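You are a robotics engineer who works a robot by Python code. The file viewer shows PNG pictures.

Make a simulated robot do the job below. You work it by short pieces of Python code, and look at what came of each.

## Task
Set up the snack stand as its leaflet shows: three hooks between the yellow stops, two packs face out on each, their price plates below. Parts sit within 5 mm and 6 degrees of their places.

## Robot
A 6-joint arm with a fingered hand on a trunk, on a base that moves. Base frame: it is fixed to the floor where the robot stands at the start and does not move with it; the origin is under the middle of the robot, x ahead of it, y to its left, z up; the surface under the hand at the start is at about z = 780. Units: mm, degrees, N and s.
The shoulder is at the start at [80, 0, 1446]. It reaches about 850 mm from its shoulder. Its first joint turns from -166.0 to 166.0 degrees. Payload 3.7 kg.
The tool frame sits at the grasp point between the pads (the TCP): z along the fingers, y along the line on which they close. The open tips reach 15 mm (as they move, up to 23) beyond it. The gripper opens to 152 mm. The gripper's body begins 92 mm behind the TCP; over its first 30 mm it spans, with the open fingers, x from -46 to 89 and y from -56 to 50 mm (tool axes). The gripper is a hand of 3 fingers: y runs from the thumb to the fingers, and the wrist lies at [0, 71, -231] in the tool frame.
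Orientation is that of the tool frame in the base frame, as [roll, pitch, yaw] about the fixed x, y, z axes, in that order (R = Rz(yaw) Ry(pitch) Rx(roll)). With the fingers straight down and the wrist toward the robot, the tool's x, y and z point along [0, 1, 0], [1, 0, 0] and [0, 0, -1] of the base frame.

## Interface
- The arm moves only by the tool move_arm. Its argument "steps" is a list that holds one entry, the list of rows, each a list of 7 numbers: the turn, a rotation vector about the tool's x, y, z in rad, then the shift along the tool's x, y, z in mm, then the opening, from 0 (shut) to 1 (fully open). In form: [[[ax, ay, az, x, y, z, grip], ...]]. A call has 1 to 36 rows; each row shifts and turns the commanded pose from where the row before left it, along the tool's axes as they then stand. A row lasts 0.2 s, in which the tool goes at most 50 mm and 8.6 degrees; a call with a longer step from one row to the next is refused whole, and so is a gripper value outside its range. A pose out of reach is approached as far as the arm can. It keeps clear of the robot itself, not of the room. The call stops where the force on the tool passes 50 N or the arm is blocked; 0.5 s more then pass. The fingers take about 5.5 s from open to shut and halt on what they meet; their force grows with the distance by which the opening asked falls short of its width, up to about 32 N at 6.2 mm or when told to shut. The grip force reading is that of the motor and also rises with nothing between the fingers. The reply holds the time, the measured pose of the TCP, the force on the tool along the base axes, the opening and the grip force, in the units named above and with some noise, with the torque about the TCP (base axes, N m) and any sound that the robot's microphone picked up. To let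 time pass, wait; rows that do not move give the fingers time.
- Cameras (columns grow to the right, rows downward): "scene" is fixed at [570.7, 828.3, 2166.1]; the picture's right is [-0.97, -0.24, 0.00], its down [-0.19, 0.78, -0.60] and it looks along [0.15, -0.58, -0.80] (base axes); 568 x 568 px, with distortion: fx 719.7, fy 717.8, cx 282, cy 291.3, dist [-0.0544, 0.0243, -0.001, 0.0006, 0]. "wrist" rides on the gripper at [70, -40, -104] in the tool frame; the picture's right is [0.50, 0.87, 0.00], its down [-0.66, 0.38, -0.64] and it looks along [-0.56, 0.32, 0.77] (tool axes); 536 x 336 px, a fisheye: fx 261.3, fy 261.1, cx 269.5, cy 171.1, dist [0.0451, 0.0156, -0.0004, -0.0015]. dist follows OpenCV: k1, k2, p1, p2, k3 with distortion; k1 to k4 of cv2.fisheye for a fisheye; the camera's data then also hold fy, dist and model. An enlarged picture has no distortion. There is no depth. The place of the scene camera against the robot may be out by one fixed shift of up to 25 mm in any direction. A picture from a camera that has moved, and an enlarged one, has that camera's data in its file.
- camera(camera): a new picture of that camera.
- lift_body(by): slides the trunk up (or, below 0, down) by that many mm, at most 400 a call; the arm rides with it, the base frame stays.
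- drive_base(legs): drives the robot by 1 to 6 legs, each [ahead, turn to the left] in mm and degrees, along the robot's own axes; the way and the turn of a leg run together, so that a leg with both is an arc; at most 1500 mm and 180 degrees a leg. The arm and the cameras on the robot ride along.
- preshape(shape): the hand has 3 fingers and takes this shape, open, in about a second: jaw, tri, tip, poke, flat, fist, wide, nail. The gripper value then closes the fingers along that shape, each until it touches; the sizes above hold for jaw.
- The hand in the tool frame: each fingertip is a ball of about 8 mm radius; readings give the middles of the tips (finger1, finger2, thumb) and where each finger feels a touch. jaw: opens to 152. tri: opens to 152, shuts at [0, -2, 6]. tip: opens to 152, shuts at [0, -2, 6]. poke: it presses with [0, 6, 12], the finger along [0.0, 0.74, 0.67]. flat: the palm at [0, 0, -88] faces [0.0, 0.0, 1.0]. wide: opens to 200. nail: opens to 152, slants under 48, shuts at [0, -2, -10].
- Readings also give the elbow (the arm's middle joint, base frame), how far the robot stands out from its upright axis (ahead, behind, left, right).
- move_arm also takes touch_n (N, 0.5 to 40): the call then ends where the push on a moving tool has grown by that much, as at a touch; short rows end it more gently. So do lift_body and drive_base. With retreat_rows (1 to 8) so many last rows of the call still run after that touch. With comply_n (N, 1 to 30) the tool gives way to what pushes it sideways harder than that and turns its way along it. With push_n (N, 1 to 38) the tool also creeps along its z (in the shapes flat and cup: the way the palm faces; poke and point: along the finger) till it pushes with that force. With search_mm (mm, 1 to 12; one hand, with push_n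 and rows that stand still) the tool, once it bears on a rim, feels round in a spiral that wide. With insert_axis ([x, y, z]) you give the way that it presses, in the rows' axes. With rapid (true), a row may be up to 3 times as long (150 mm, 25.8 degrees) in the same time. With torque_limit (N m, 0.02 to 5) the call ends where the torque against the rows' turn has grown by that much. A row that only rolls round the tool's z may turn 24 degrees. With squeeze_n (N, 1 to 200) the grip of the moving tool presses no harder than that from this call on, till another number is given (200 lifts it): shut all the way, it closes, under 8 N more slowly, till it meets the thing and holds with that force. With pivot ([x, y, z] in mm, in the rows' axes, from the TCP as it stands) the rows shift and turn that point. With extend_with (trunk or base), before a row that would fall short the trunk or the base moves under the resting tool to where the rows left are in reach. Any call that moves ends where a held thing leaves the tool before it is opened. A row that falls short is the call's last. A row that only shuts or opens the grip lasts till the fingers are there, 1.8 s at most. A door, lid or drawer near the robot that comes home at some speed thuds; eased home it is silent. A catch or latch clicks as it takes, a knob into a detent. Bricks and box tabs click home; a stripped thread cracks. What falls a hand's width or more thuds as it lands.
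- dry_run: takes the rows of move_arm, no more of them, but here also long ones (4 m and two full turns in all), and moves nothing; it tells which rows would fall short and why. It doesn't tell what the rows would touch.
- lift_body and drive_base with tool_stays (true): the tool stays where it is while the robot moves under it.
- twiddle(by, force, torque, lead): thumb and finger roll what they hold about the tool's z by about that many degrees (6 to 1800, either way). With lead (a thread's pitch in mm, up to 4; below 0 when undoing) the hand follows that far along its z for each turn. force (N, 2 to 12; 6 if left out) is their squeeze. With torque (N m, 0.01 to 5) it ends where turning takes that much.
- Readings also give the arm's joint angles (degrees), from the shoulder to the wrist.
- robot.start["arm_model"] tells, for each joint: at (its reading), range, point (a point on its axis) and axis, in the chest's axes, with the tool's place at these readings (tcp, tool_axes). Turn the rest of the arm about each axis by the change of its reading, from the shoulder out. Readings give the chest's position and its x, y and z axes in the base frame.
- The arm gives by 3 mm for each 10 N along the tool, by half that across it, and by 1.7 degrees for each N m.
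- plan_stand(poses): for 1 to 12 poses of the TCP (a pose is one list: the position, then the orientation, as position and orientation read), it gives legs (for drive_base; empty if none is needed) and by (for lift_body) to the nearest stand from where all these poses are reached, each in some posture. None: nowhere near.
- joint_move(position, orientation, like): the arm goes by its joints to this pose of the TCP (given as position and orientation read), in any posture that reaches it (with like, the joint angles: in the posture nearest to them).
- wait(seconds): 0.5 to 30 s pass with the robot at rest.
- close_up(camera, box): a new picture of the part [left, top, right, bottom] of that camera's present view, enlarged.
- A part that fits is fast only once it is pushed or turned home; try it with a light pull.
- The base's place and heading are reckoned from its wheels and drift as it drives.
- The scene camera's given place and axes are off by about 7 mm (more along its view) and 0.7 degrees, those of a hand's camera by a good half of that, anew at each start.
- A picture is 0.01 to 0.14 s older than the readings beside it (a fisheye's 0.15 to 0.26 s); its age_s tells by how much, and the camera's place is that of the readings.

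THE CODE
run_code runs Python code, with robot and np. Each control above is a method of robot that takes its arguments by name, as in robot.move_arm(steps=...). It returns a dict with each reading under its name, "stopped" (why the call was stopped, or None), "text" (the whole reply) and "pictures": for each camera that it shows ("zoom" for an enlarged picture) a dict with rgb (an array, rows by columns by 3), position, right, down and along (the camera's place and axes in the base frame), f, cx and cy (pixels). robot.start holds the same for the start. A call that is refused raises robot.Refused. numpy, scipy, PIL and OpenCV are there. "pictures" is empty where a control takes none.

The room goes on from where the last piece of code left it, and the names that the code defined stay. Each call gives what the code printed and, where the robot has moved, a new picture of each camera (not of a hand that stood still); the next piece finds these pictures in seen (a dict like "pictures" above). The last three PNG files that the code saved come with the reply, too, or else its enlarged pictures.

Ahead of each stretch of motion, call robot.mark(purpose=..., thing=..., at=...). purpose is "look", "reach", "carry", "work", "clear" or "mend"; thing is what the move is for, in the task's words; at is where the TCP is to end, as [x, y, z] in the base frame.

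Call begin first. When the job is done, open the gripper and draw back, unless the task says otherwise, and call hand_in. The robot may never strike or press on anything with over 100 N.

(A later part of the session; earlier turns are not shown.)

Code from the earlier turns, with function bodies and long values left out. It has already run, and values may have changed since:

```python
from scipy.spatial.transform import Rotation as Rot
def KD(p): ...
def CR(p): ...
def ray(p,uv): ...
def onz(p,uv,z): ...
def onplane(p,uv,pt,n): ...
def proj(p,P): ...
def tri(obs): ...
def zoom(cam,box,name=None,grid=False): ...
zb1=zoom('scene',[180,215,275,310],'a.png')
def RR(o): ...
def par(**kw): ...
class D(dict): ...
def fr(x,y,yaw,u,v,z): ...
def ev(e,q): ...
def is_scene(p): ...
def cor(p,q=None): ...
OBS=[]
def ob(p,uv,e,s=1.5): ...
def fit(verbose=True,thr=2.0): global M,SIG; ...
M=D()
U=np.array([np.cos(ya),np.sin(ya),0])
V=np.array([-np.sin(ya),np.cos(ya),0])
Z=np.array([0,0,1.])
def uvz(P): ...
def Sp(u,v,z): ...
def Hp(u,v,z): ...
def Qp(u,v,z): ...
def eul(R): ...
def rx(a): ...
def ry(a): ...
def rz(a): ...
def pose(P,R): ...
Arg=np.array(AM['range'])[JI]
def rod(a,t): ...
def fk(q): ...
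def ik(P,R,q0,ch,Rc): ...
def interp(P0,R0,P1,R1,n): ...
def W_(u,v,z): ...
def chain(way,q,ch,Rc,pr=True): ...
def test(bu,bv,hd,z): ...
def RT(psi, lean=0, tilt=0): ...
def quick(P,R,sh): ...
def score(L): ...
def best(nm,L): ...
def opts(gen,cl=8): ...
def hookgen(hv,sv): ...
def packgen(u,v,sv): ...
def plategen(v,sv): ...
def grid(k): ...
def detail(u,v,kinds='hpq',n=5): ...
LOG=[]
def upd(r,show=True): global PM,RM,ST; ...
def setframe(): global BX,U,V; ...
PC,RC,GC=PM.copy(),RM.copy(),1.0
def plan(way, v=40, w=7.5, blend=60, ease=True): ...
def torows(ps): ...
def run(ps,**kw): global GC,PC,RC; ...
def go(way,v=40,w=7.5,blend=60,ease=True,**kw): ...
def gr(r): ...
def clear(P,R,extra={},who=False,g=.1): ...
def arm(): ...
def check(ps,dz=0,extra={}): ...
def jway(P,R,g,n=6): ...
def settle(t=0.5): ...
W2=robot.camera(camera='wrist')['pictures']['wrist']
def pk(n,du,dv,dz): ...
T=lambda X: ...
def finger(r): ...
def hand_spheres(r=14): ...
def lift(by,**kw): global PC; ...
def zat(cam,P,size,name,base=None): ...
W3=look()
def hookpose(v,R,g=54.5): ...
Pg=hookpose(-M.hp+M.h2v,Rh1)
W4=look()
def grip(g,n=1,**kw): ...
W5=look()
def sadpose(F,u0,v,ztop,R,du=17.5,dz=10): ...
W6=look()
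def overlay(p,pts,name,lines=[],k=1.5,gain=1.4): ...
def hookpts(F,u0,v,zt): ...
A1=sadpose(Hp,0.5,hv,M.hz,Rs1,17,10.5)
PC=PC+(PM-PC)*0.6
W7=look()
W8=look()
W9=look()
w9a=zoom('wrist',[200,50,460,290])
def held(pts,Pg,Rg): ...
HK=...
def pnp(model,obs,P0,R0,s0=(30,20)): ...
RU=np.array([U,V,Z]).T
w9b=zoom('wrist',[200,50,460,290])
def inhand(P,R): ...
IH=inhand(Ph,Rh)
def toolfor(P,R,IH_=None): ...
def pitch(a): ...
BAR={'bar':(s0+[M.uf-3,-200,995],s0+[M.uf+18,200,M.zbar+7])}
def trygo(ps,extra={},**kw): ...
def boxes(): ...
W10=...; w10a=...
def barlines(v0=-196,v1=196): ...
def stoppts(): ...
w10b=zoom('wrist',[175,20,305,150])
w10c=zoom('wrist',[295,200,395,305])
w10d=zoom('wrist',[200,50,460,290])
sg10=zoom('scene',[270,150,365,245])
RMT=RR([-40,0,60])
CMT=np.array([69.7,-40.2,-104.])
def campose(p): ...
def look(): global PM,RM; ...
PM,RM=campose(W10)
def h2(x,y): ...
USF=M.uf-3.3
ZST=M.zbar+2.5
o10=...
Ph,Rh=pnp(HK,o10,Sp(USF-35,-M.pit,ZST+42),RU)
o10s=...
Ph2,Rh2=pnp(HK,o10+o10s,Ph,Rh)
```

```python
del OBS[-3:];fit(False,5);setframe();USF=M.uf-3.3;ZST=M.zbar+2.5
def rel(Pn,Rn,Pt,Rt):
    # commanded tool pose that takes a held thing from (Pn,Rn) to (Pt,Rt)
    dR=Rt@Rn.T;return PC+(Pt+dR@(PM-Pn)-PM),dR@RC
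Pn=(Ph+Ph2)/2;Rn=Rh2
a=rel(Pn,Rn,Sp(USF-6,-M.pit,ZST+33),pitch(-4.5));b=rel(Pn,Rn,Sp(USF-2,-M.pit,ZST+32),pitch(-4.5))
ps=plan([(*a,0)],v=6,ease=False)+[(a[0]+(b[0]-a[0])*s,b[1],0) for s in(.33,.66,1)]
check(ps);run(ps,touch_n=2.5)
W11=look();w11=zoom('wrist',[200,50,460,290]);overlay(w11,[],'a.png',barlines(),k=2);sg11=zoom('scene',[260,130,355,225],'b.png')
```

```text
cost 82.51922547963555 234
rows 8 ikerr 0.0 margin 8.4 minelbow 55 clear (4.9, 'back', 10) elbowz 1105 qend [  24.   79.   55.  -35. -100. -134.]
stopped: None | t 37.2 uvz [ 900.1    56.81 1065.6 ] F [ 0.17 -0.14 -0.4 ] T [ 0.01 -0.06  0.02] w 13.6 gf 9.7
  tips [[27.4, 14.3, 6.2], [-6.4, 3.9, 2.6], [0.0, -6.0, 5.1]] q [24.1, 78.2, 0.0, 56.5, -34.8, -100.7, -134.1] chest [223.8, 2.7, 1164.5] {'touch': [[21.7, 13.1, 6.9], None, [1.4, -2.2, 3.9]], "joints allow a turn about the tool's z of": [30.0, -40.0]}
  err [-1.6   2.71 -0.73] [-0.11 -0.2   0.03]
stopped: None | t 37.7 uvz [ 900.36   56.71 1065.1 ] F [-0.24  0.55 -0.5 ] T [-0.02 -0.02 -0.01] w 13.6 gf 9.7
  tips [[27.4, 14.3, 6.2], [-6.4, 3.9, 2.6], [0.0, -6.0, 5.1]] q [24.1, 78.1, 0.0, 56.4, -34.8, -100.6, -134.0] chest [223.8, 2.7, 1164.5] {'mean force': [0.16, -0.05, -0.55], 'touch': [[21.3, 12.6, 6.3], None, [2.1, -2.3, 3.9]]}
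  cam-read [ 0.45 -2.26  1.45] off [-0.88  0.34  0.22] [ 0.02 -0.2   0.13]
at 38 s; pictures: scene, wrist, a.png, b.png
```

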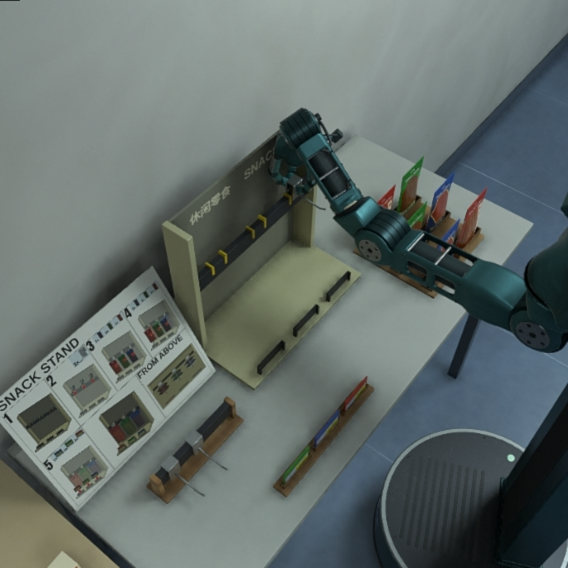

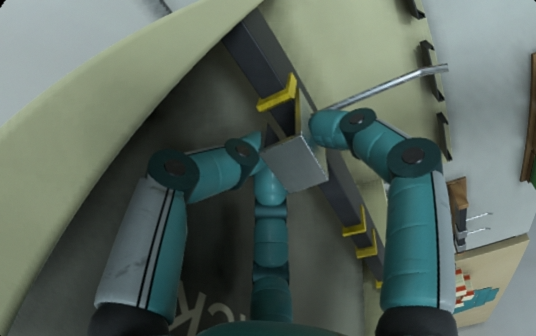

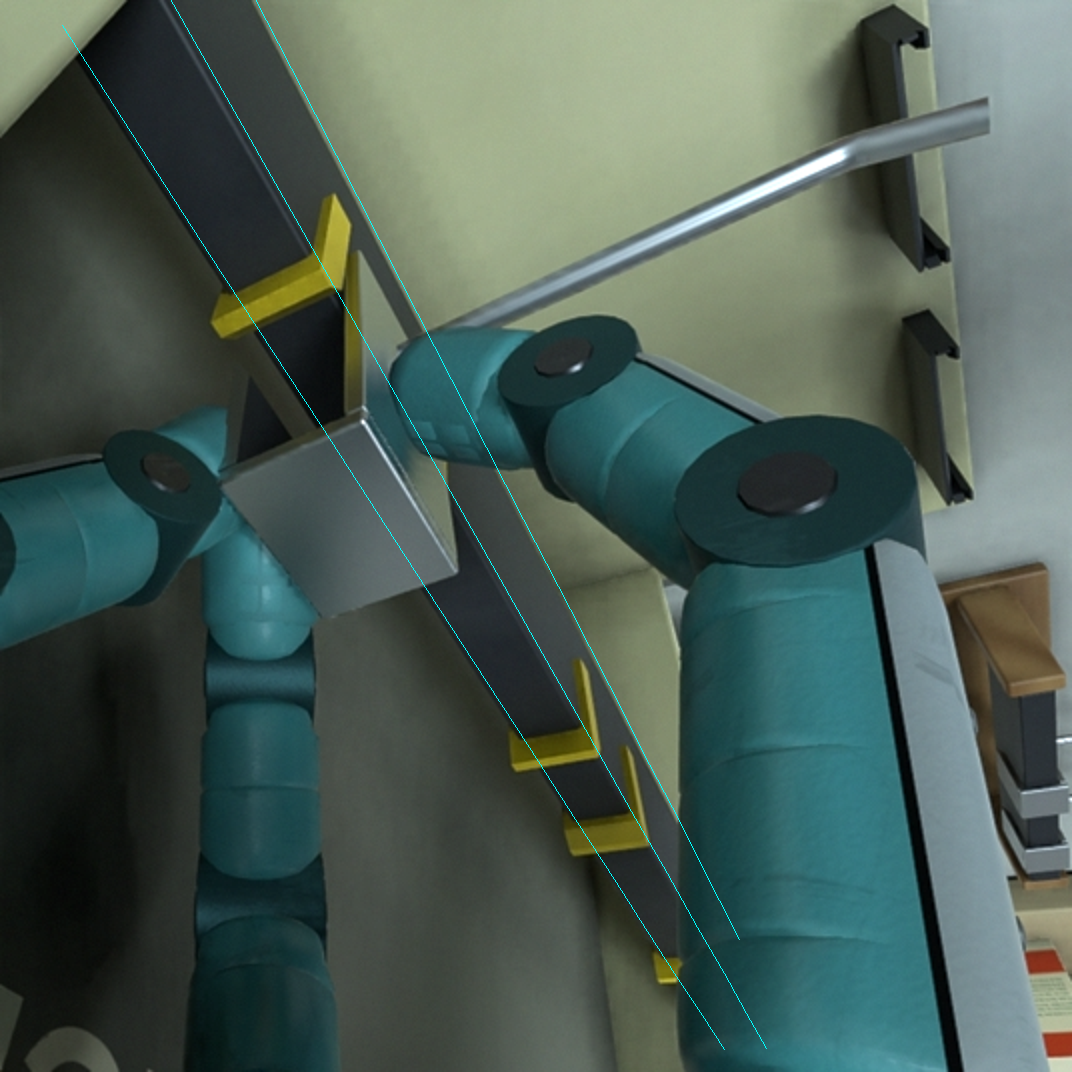

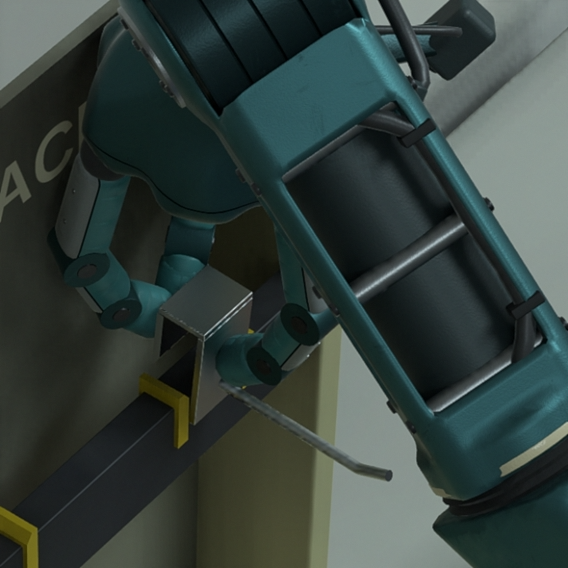

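```python
o11=[(w11,o[1],o[2]) for o in o10];Pn,Rn=pnp(HK,o11,Sp(USF,-M.pit,ZST+32),RU)
ps=[(PC+U*0.8,RC,0),(PC+U*1.6-Z*1,RC,0)]+[(PC+U*(1.7+0.04*k)-Z*k,RC,0) for k in (3,5,7,9,12,15,18,21)]
run(ps,touch_n=3)
W12=look();w12=zoom('wrist',[200,50,460,290]);overlay(w12,[],'a.png',barlines(),k=2);sg12=zoom('scene',[260,130,355,225],'b.png')
```

```text
pnp [ 877.63   55.39 1071.5 ] rot(u,v,z) [-0.14 -4.2   0.11] res [ 1.1 -0.1  0.3 -0.4 -1.6  0.8  0.1 -1.   0.7  0.4 -2.3  0.6  1.6 -0.3] sig [0.37 0.25 0.46 0.42 0.41 0.32]
stopped: None | t 40.1 uvz [ 902.03   56.12 1047.  ] F [-0.41  0.69  1.6 ] T [-0.03  0.09 -0.01] w 13.6 gf 9.3
  tips [[27.4, 14.3, 6.2], [-6.4, 3.9, 2.6], [0.0, -6.0, 5.1]] q [24.1, 75.7, 0.0, 57.3, -34.6, -99.4, -133.2] chest [223.6, 2.8, 1164.5] {'touch': [[22.6, 13.2, 7.0], None, [1.5, -3.3, 4.2]], "joints allow a turn about the tool's z of": [30.0, -40.0]}
  err [-2.21  2.02  1.67] [-0.11 -0.2   0.03]
stopped: None | t 40.6 uvz [ 901.94   56.08 1046.9 ] F [0.79 0.45 0.7 ] T [0.01 0.08 0.  ] w 13.6 gf 9.9
  tips [[27.4, 14.3, 6.2], [-6.4, 3.9, 2.6], [0.0, -6.0, 5.1]] q [24.2, 75.7, 0.0, 57.3, -34.6, -99.4, -133.2] chest [223.6, 2.8, 1164.5] {'mean force': [0.21, 0.2, 1.19], 'touch': [[21.9, 13.0, 7.0], None, [2.4, -2.8, 4.2]]}
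  cam-read [-0.06 -2.48 -0.51] off [-2.36 -0.5   1.07] [-0.08 -0.05  0.09]
at 41 s; pictures: scene, wrist, a.png, b.png
```

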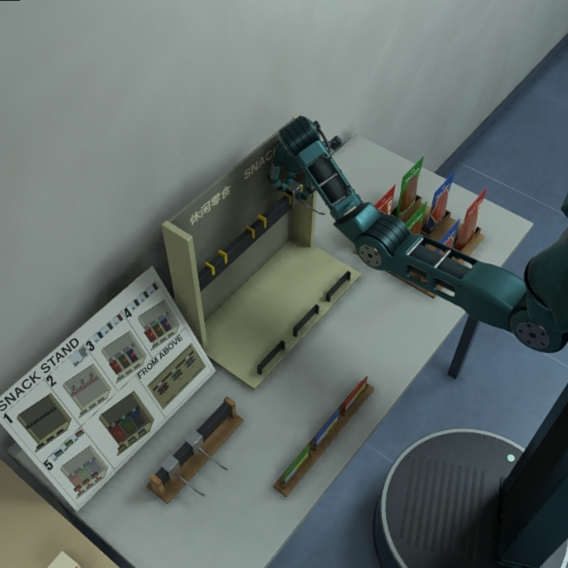

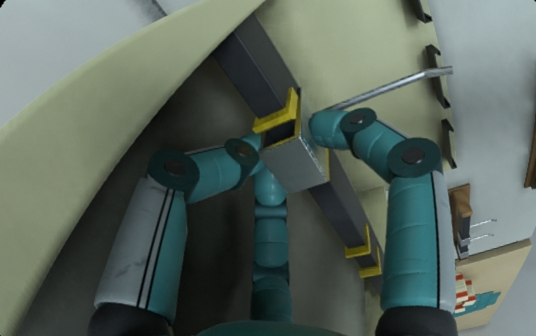

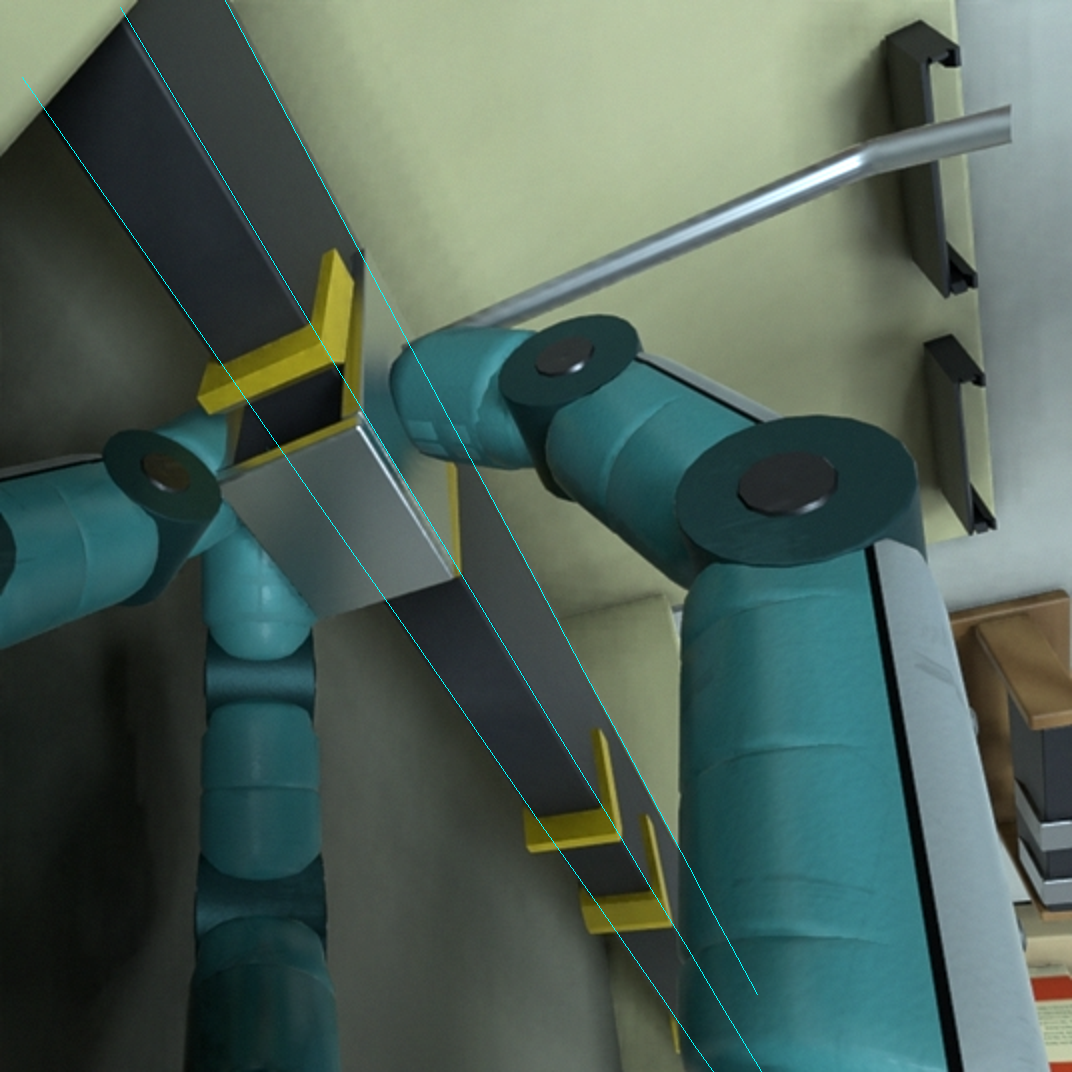

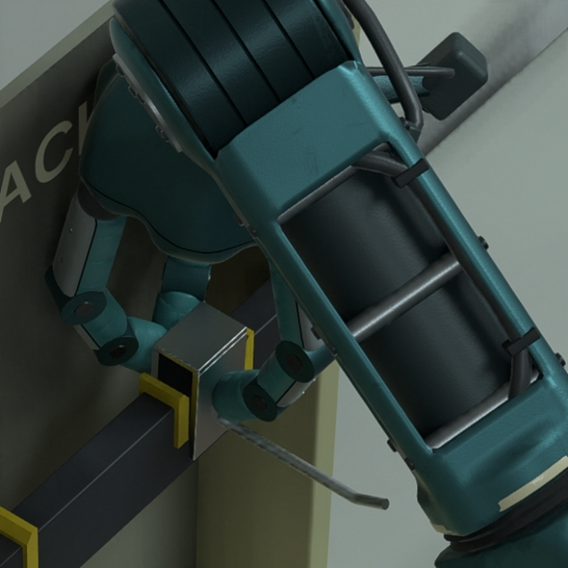

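```python
ps=[(PC-Z*k,RC,0) for k in (3,6,8.5,10.5,12,13,14)]
run(ps,touch_n=5)
W13=look();w13=zoom('wrist',[200,50,460,290]);overlay(w13,hookpts(Sp,USF,-M.pit,ZST),'a.png',k=2);sg13=zoom('scene',[260,130,355,225],'b.png')
```

```text
stopped: None | t 42.5 uvz [ 902.43   55.2  1033.1 ] F [ 0.87 -0.5   3.6 ] T [-0.    0.13  0.02] w 13.6 gf 14.6
  tips [[26.0, 15.2, 6.6], [-5.6, 3.8, 2.8], [0.0, -6.0, 5.1]] q [24.1, 73.9, 0.0, 58.3, -34.6, -98.8, -132.7] chest [223.3, 2.9, 1164.5] {'touch': [[21.5, 13.7, 7.2], None, [1.3, -2.9, 4.1]], "joints allow a turn about the tool's z of": [30.0, -40.0]}
  err [-1.81  1.1   1.77] [-0.11 -0.2   0.13]
stopped: None | t 43.0 uvz [ 902.43   55.2  1033.2 ] F [ 0.99 -0.77  2.9 ] T [-0.    0.11 -0.02] w 13.5 gf 13.6
  tips [[26.0, 15.2, 6.6], [-5.6, 3.8, 2.8], [0.0, -6.0, 5.1]] q [24.1, 73.9, 0.0, 58.3, -34.6, -98.8, -132.7] chest [223.3, 2.9, 1164.5] {'mean force': [0.77, -0.6, 3.24], 'touch': [[21.6, 13.7, 7.0], None, [2.7, -2.7, 3.6]]}
  cam-read [ 1.53 -0.22 -0.24] off [-0.28  0.88  1.64] [ 0.02 -0.21  0.17]
at 43 s; pictures: scene, wrist, a.png, b.png
```

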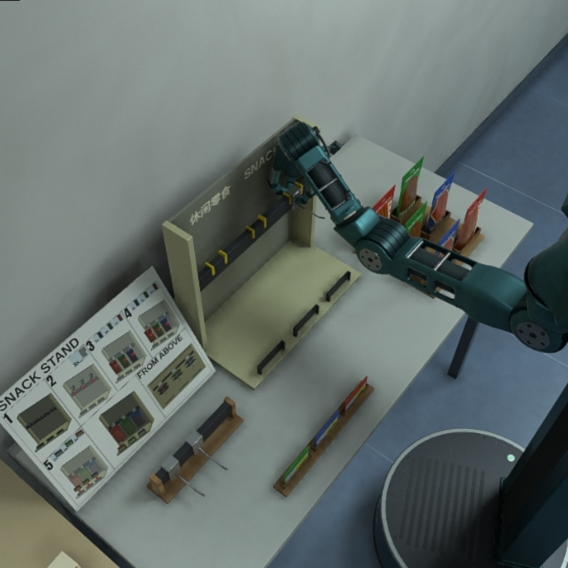

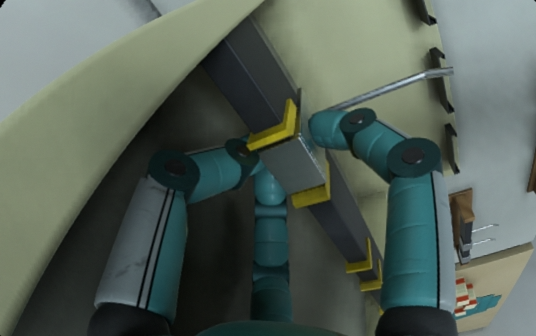

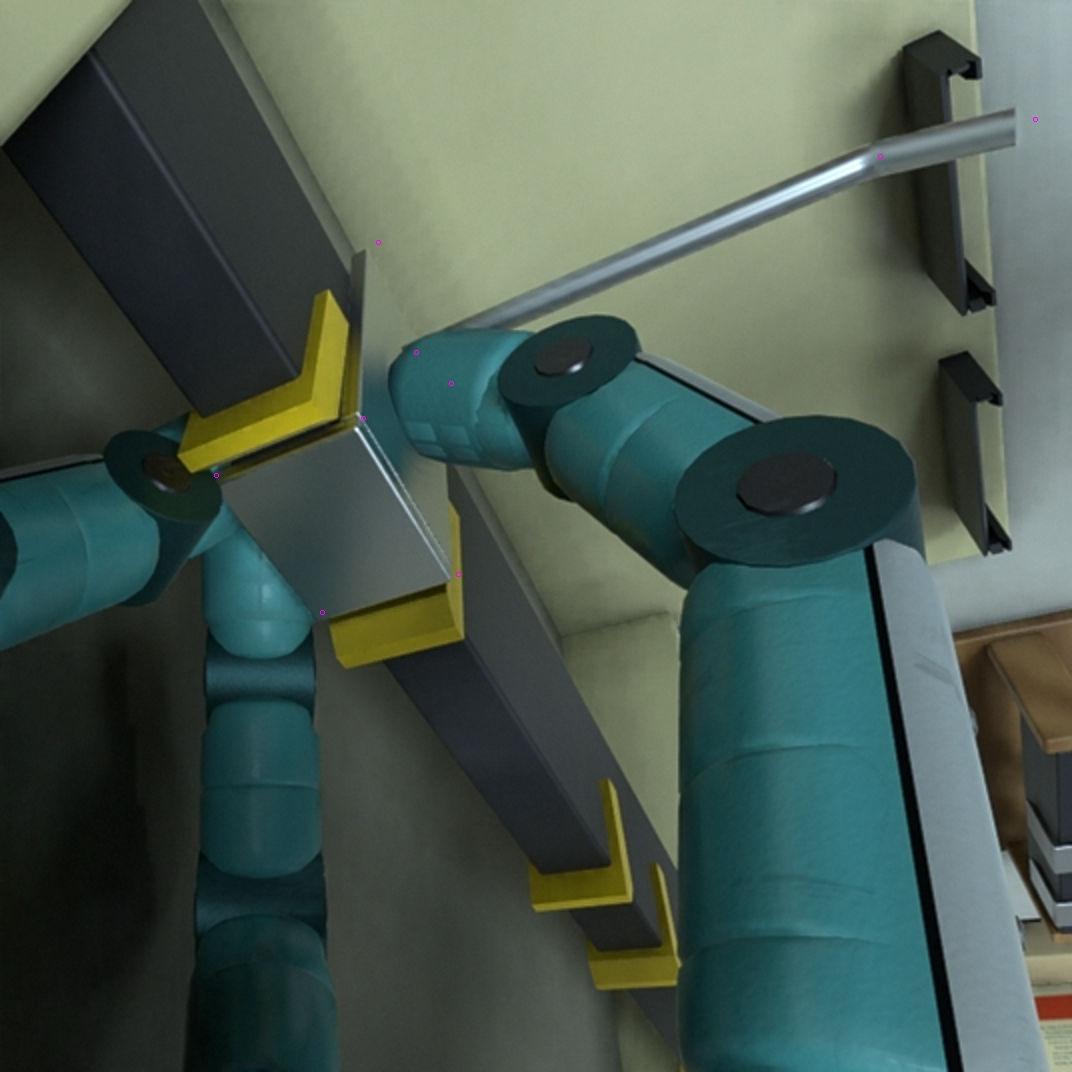

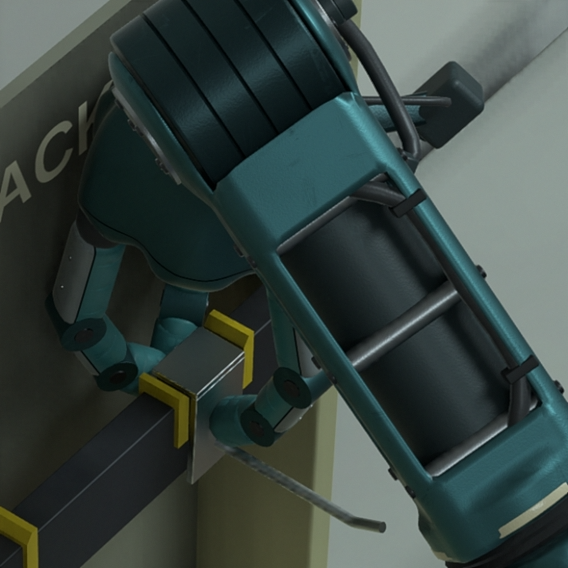

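```python
robot.mark(purpose='clear',thing='first hook',at=list(PC+Z*35-U*20))
ps=[(PC-U*k+Z*z,RC,gr(28)) for k,z in ((.2,.3),(.4,.6),(.8,.9),(1.8,1.2),(3,1.5),(4.2,1.7),(5.4,1.9),(5.8,2))]
run(ps)
W14=look();w14=zoom('wrist',[170,70,370,270],'a.png')
```

```text
stopped: None | t 46.4 uvz [ 897.77   54.38 1032.3 ] F [-1.48 -0.1  -0.2 ] T [-0.02 -0.01  0.  ] w 40.2 gf 0.1
  tips [[23.6, 13.8, 5.6], [-24.3, 14.1, 5.9], [0.4, -28.2, 6.2]] q [24.2, 72.9, 0.0, 61.0, -34.7, -100.1, -133.6] chest [223.5, 2.9, 1164.5] {'touch': [[16.8, 9.8, 7.0], None, None], "joints allow a turn about the tool's z of": [40.0, -40.0]}
  err [-0.67  0.28 -1.03] [-0.11 -0.2   0.03]
stopped: None | t 46.9 uvz [ 898.07   54.19 1032.4 ] F [ 0.32  0.03 -0.1 ] T [ 0.01 -0.03 -0.02] w 41.3 gf 0.1
  tips [[22.8, 14.4, 5.2], [-24.3, 14.1, 5.9], [0.4, -28.2, 6.2]] q [24.2, 72.9, 0.0, 61.0, -34.7, -100.0, -133.6] chest [223.6, 2.8, 1164.5] {'mean force': [-0.97, 0.69, -0.04], 'touch': [[17.0, 10.3, 6.0], None, None]}
  cam-read [-0.3   0.34  1.31] off [-0.67  0.42  0.39] [-0.01 -0.29  0.12]
at 47 s; pictures: scene, wrist, a.png
```

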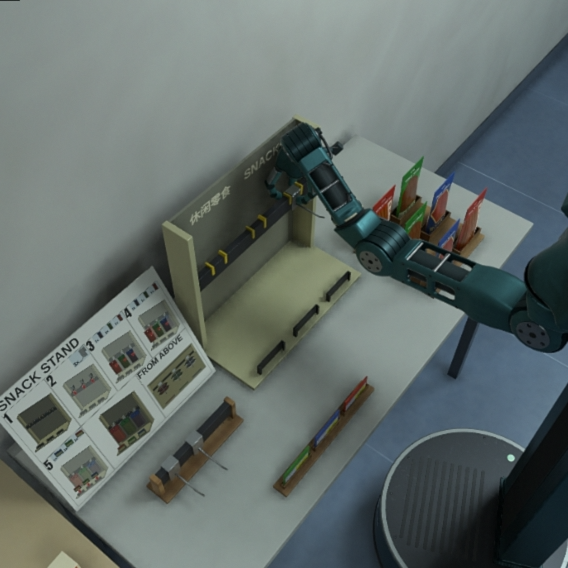

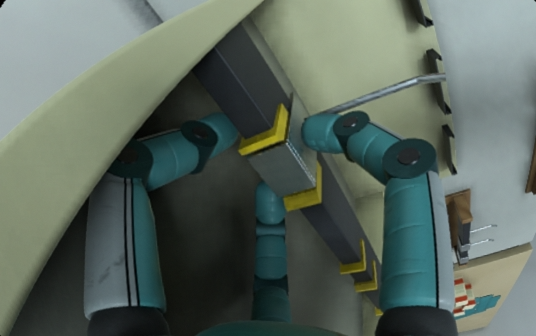

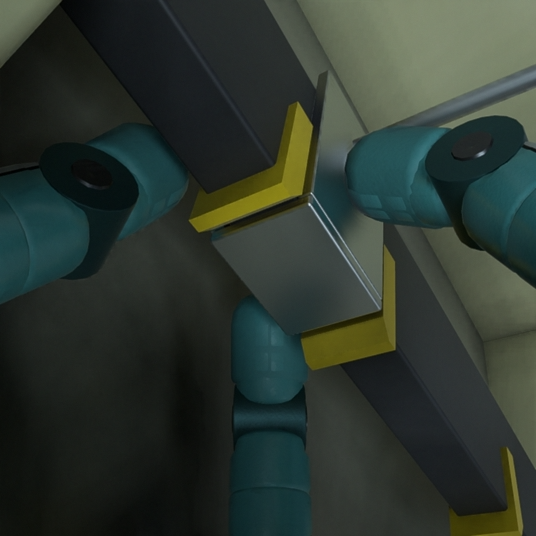

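```python
ps=[(PC-U*1.3,RC,gr(28)),(PC-U*2.3,RC,gr(28))]+[(PC-U*2.3+Z*z,RC,gr(28)) for z in (3,8,15,22,28)]
P_keep=(PC.copy(),RC.copy(),GC)
Rs2=RT(120,-20,12);A2=sadpose(Hp,0.3,0,M.hz,Rs2,22.5,12)
def cat(ps,way,**kw):
    global PC,RC,GC
    k=(PC,RC,GC);PC,RC,GC=ps[-1]
    try: o=ps+plan(way,**kw)
    finally: PC,RC,GC=k
    return o
ps=cat(ps,[(ps[-1][0]-U*45+Z*12+V*25,RT(122,-2,11),gr(28)),(W_(795,380,985),RT(130,-10,12),gr(34)),(A2+Z*50-U*5,RT(121,-19,12),gr(36))],v=38,blend=[30,150])
robot.mark(purpose='reach',thing='second hook',at=list(A2))
if trygo(ps):
    W15=look();w15=zat('wrist',Hp(-20,0,830),200,None);overlay(w15,hookpts(Hp,0,0,M.hz)+hookpts(Hp,0,M.hp,M.hz),'a.png',k=2);sg15=zoom('scene',[255,150,350,245]);overlay(sg15,hookpts(Sp,USF,-M.pit,ZST),'b.png',k=2)
```

```text
rows 25 ikerr 0.0 margin -1.2 minelbow 47 clear (2.8, 'R', 17) elbowz 1019 qend [ -26.   65.   47.  -35. -101.  -76.]
would fall short: row 12, 14 (row 12: joint 5 at its end (1 is at the shoulder); short by 13.0 mm and 1.0 degrees; another posture of the arm reaches the last pose; with extend_with the robot looks for a place from which the rows are in reach)
at 47 s; pictures: scene, wrist
```

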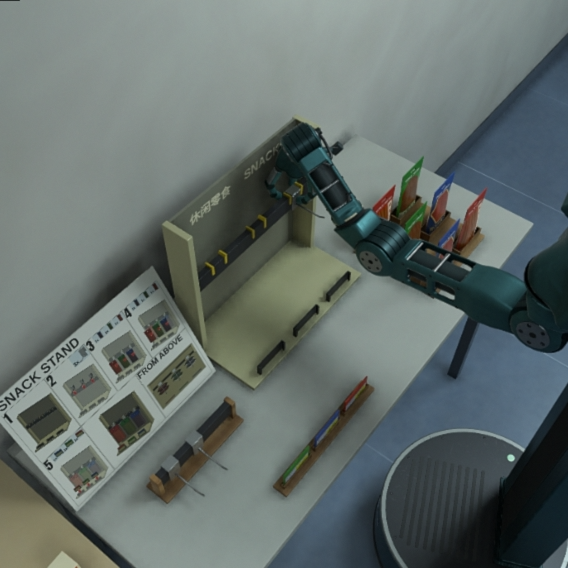

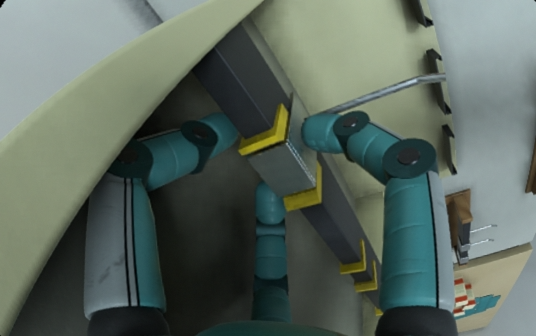

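```python
CLMIN=1.5
def check(ps,dz=0,extra={},skip=0):
    q,ch,Rc=arm();ch=ch+[0,0,dz]
    mm=(999,);me=0;cl=(999,);ez=9999;el=999
    for i,(P,R,g) in enumerate(ps):
        q,e,pts=ik(P,R,q,ch,Rc);me=max(me,e);mm=min(mm,(round(float(min((q-Arg[:,0]).min(),(Arg[:,1]-q).min())),1),i));cl=min(cl,clear(P,R,extra,True,g)+(i,));ez=min(ez,pts[2][2]);el=min(el,q[2])
    print(f'rows {len(ps)} ikerr {me:.1f} margin {mm} minelbow {el:.0f} clear {cl} elbowz {ez:.0f} qend',q.round(0))
    return me<1 and mm[0]>-0.7 and cl[0]>CLMIN
ps=ps[:7]
ps=cat(ps,[(ps[-1][0]-U*45+Z*8+V*30,RT(128,-2,10),gr(28)),(W_(795,380,975),RT(138,-10,10),gr(34)),(A2+Z*50-U*5,RT(121,-19,12),gr(36))],v=38,blend=[30,150])
check(ps[7:],extra=BAR)
if trygo(ps):
    W15=look();w15=zat('wrist',Hp(-20,0,830),200,None);overlay(w15,hookpts(Hp,0,0,M.hz)+hookpts(Hp,0,M.hp,M.hz),'a.png',k=2);sg15=zoom('scene',[255,150,350,245]);overlay(sg15,hookpts(Sp,USF,-M.pit,ZST),'b.png',k=2)
```

```text
rows 18 ikerr 0.0 margin (0.7, 5) minelbow 47 clear (7.7, 'bar', 14, 0) elbowz 1013 qend [ -26.   65.   47.  -35. -101.  -76.]
rows 25 ikerr 0.0 margin (0.7, 12) minelbow 47 clear (2.8, 'R', 17, 0) elbowz 1013 qend [ -26.   65.   47.  -35. -101.  -76.]
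every row is in reach
stopped: None | t 52.4 uvz [732.94 586.51 890.2 ] F [-0.72 -0.09  0.  ] T [-0.   -0.02 -0.01] w 54.9 gf 0.2
  tips [[31.5, 17.8, 6.2], [-31.2, 17.9, 5.6], [0.0, -35.9, 6.7]] q [-26.6, 64.7, 0.0, 47.2, -35.5, -101.2, -76.2] chest [223.7, 3.0, 1164.5] {"joints allow a turn about the tool's z of": [20.0, -90.0]}
  err [-3.62  2.15 -1.36] [-0.19  0.01  0.15]
stopped: None | t 52.9 uvz [732.82 586.79 890.1 ] F [ 0.32  0.03 -0.9 ] T [-0.01 -0.02 -0.01] w 54.9 gf 0.1
  tips [[31.5, 17.8, 6.2], [-31.2, 17.9, 5.6], [0.0, -35.9, 6.7]] q [-26.6, 64.7, 0.0, 47.2, -35.5, -101.1, -76.2] chest [223.7, 3.0, 1164.5] {'mean force': [0.03, -0.03, 0.43]}
  cam-read [ 0.96 -1.47  2.04] off [-2.77  0.96  0.58] [-0.16 -0.19  0.21]
at 53 s; pictures: scene, wrist, a.png, b.png
```

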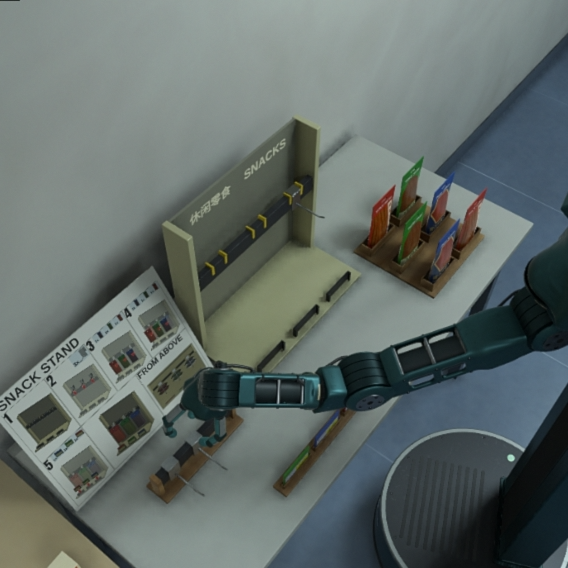

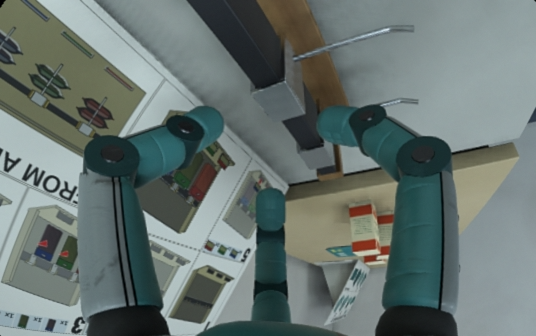

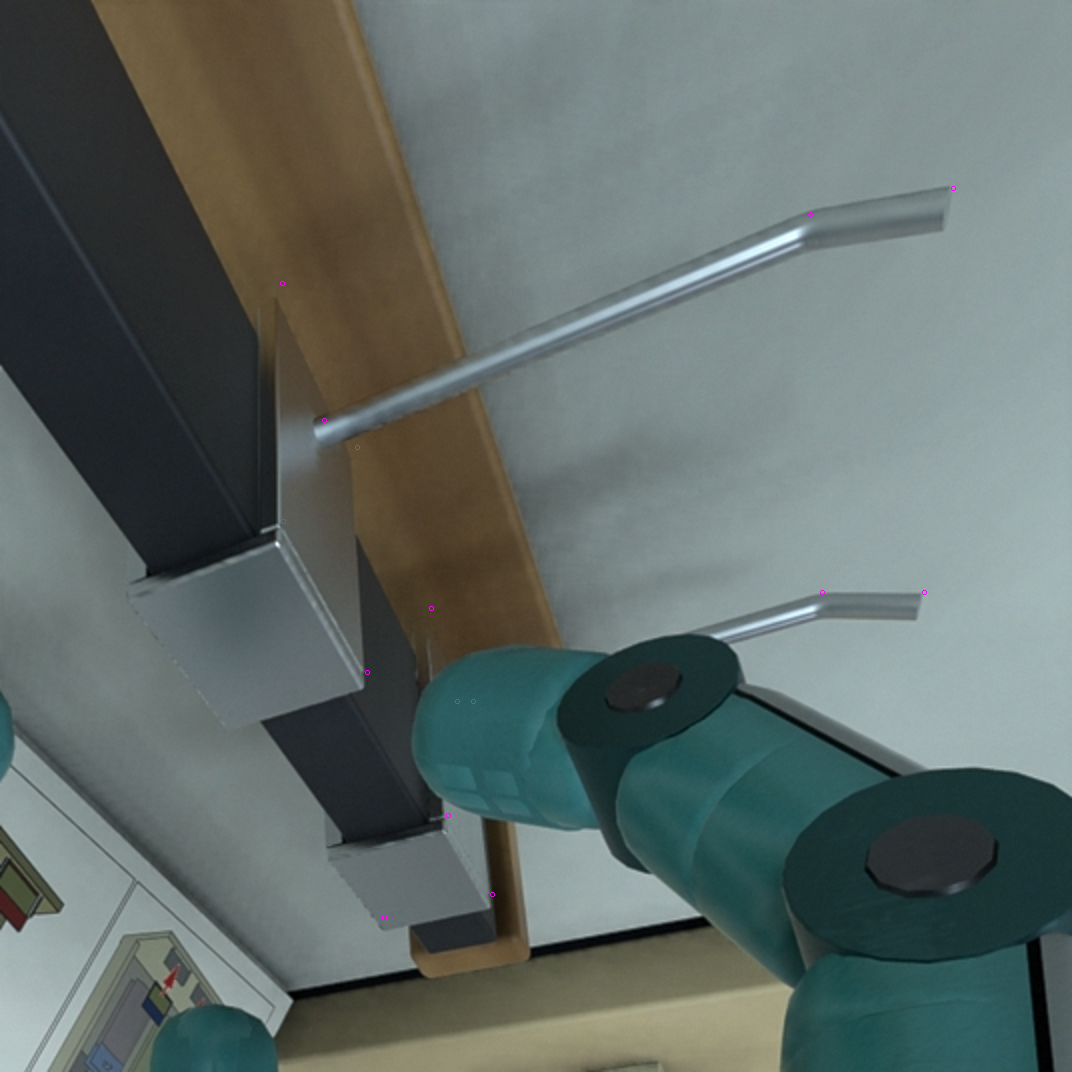

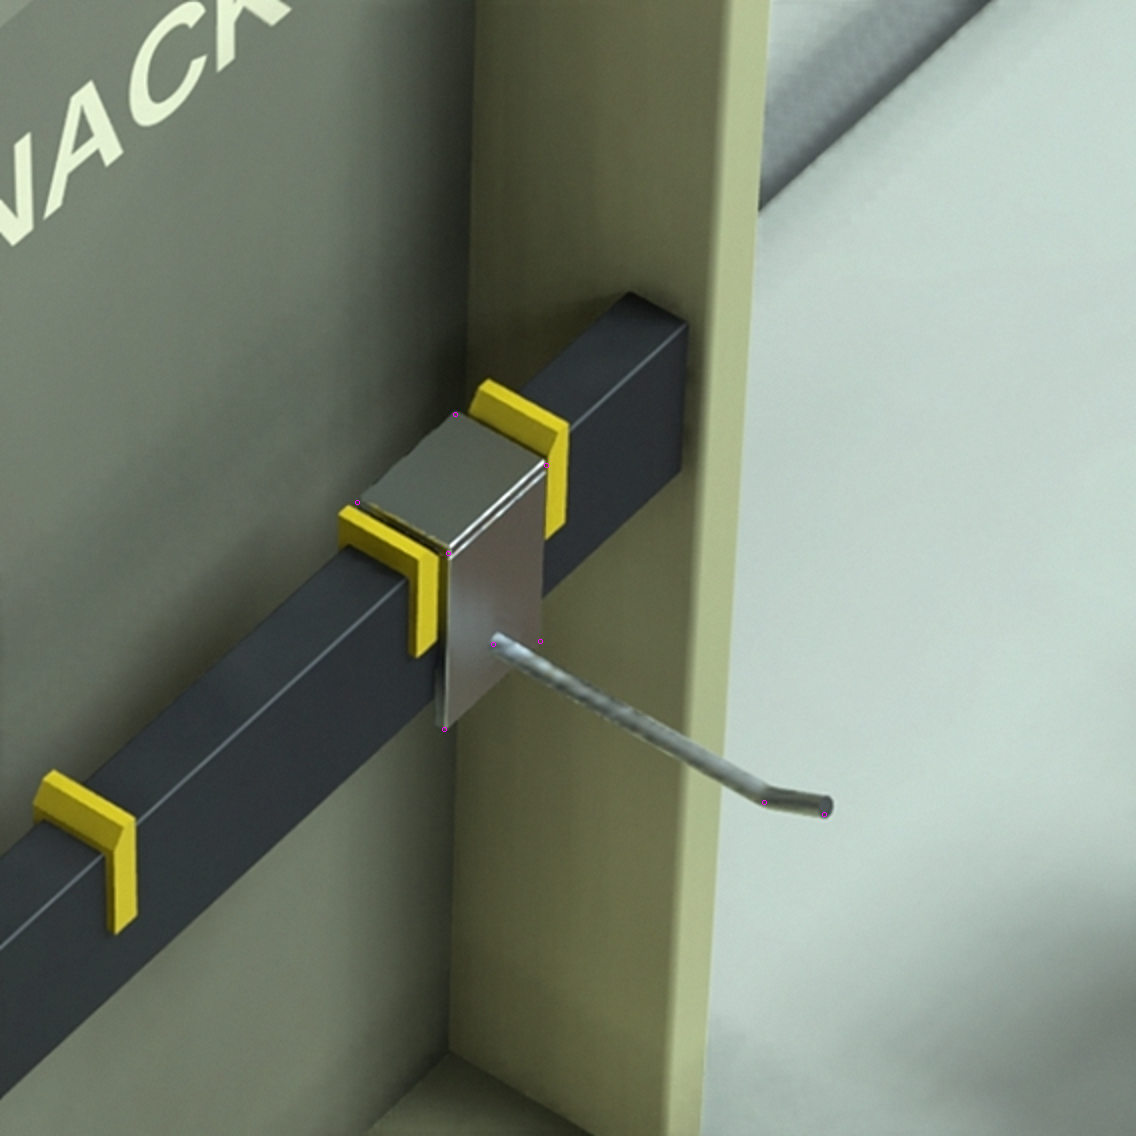

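```python
o15=[(w15,k,h2(*uv)) for k,uv in dict(FR=(280,540),FL=(364,688),BR=(127,597),BL=(229,728),bot=(276,300),root=(317,433),bend=(805,233),tip=(946,208)).items()]
Pn,Rn=pnp(HK,o15,Hp(0,0,M.hz),RU,(2,3));print(uvz(Hp(0,0,M.hz)))
tgt=Pn+U*22.5-Z*12-Rs2@np.array([0,0,6.])
A2c=tgt+(PC-PM)*0.8
go([(A2c+Z*30,Rs2,gr(36)),(A2c,Rs2,gr(35))],v=18,blend=15)
W16=look();w16=zoom('wrist',[200,50,460,290]);overlay(w16,[Pn+Rn@np.array(v) for v in HK.values()],'a.png',k=2);print(uvz(PM-tgt))
```

```text
pnp [720.86 587.69 849.36] rot(u,v,z) [-0.45 -0.73 -0.03] res [ 0.2 -0.2  0.5 -1.1 -0.4  0.5 -0.6  0.  -0.1 -0.   0.5  0.6 -0.4 -0.3  0.4  0.3] sig [0.34 0.28 0.41 0.34 0.37 0.31]
[719.93 586.42 848.05]
rows 5 ikerr 0.0 margin (15.0, 0) minelbow 40 clear (28.6, 'table', 0, 4) elbowz 1042 qend [-25.  63.  40. -34. -93. -71.]
stopped: None | t 54.2 uvz [742.52 586.3  841.9 ] F [-0.19  0.68  0.9 ] T [-0.01  0.02  0.01] w 54.1 gf 0.1
  tips [[31.5, 17.8, 6.2], [-31.2, 17.9, 5.6], [-0.3, -35.1, 6.4]] q [-25.6, 63.2, 0.0, 39.5, -33.6, -92.9, -70.5] chest [223.5, 3.0, 1164.5] {'touch': [[32.8, 12.9, 15.9], None, None], "joints allow a turn about the tool's z of": [10.0, -90.0]}
  err [-1.89  1.43 -0.51] [-0.11 -0.04  0.31]
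stopped: None | t 54.7 uvz [742.24 586.18 841.7 ] F [0.31 1.55 2.1 ] T [ 0.01  0.02 -0.02] w 54.2 gf 0.1
  tips [[31.5, 17.8, 6.2], [-31.2, 17.9, 5.6], [-0.3, -35.1, 6.4]] q [-25.6, 63.2, 0.0, 39.5, -33.6, -93.0, -70.5] chest [223.5, 3.0, 1164.5] {'mean force': [-0.02, 0.55, 1.25], 'touch': [[31.5, 12.4, 15.3], None, None]}
  cam-read [-0.   -0.14 -0.81] off [-2.17  1.17 -1.51] [ 0.06 -0.01  0.24]
[ 0.05  0.4  -1.98]
at 55 s; pictures: scene, wrist, a.png
```

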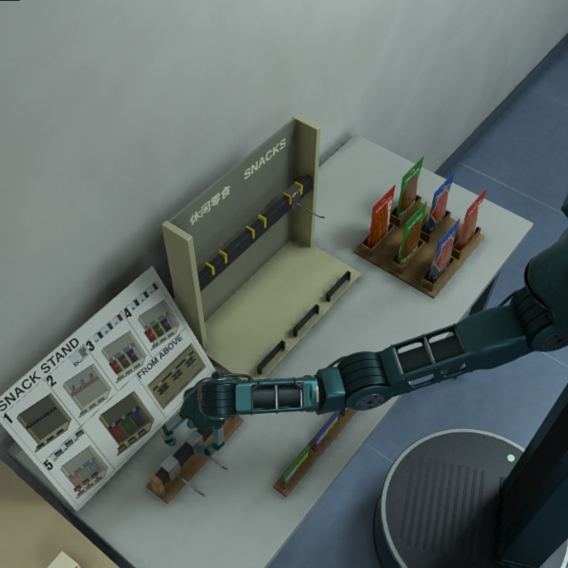

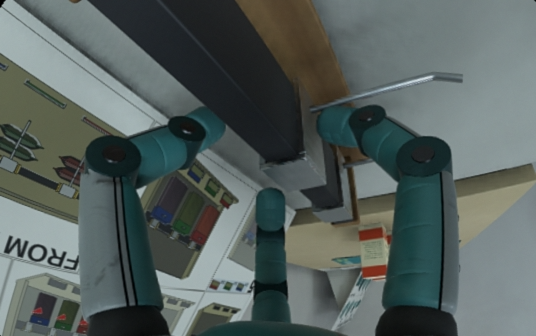

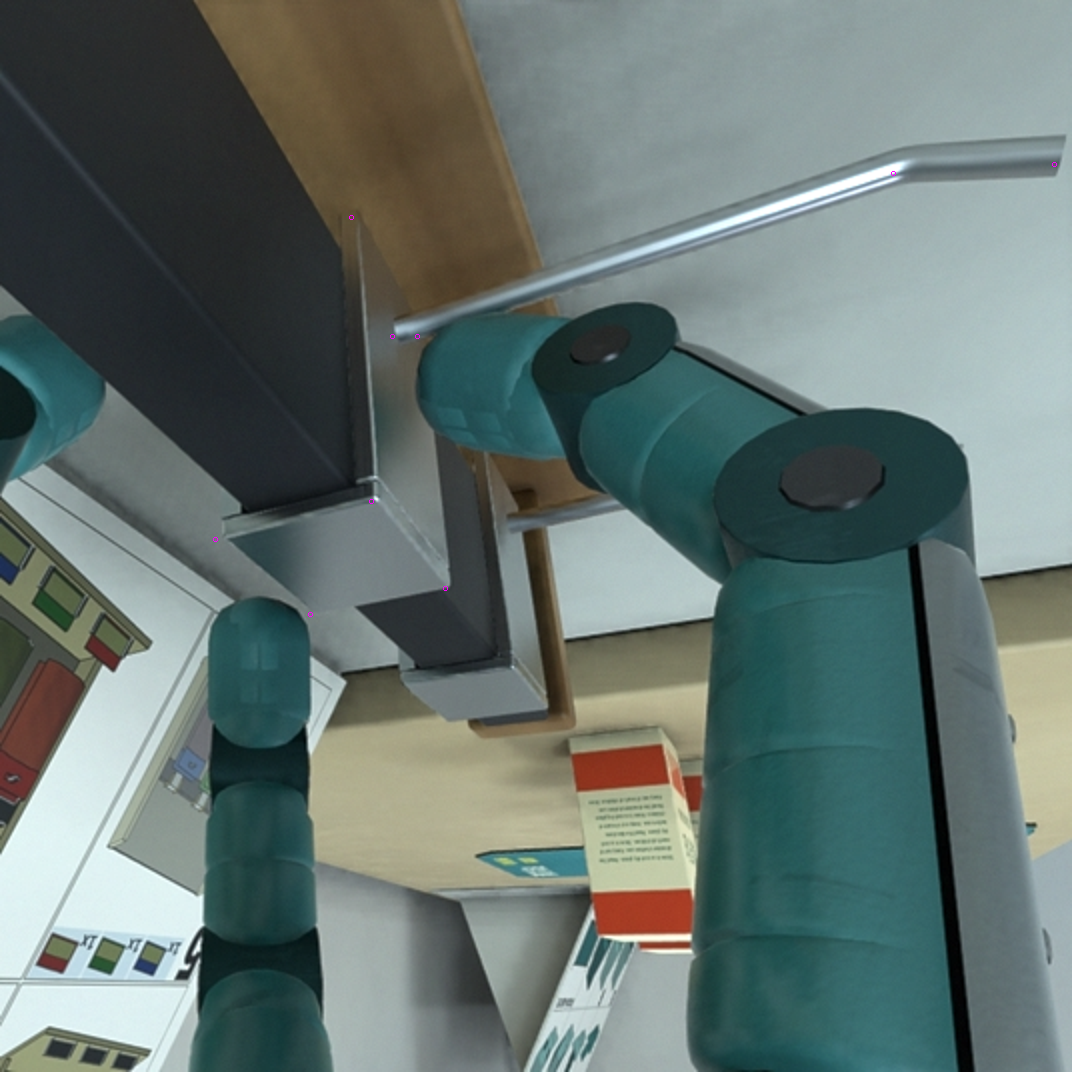

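```python
o16=[(w16,k,h2(*uv)) for k,uv in dict(FR=(378,495),FL=(450,585),BR=(223,536),BL=(317,613),bot=(355,211),root=(396,329),bend=(903,166),tip=(1061,155)).items()]
Pn,Rn=pnp(HK,o16,Pn,RU,(2,3));print(uvz(PM+RM@[0,0,6]-Pn))
d=Z*3.8-U*0.7
run([(PC+d,RC,gr(33)),(PC+d,RC,0),(PC+d,RC,0)],squeeze_n=14)
W17=look();w17=zoom('wrist',[200,50,470,290]);overlay(w17,[Pn+Rn@np.array(v) for v in HK.values()],'a.png',k=2)
```

```text
pnp [719.79 587.32 849.05] rot(u,v,z) [-0.62 -1.04 -0.21] res [ 0.7  0.5  0.5 -0.5 -0.8 -0.1 -0.9 -0.9  0.4  0.1  0.4  1.3 -1.1 -0.4  0.7  0. ] sig [0.34 0.33 0.27 0.37 0.34 0.37]
[ 23.62   0.79 -13.67]
stopped: None | t 55.9 uvz [739.3  586.43 844.8 ] F [-3.82 -0.24  0.2 ] T [ 0.01  0.09 -0.03] w 36.9 gf 13.8
  tips [[24.6, 13.3, 4.8], [-13.9, 8.2, 2.5], [-0.1, -15.4, 0.4]] q [-25.7, 63.0, 0.0, 40.8, -33.5, -94.2, -71.2] chest [224.4, 2.8, 1164.3] {'mean force': [-2.68, 1.85, 0.36], 'touch': [[19.0, 10.4, 5.9], [-9.9, 12.1, 0.5], [6.5, -12.7, -0.1]], "joints allow a turn about the tool's z of": [10.0, -90.0]}
  err [-4.41  1.57 -1.41] [-0.21  0.13  0.21]
stopped: None | t 56.4 uvz [739.34 586.34 844.8 ] F [-2.88 -0.16  0.4 ] T [ 0.02  0.13 -0.04] w 36.9 gf 13.9
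  tips [[24.6, 13.3, 4.8], [-13.9, 8.2, 2.5], [-0.1, -15.4, 0.4]] q [-25.7, 63.0, 0.0, 40.8, -33.5, -94.2, -71.2] chest [224.4, 2.8, 1164.3] {'mean force': [-2.92, 1.3, 0.18], 'touch': [[18.7, 11.1, 5.9], [-10.6, 12.3, 0.7], [6.3, -11.5, 0.3]]}
  cam-read [ 0.28 -1.69 -0.15] off [-4.08 -0.22 -1.56] [-0.17  0.26  0.22]
at 56 s; pictures: scene, wrist, a.png
```

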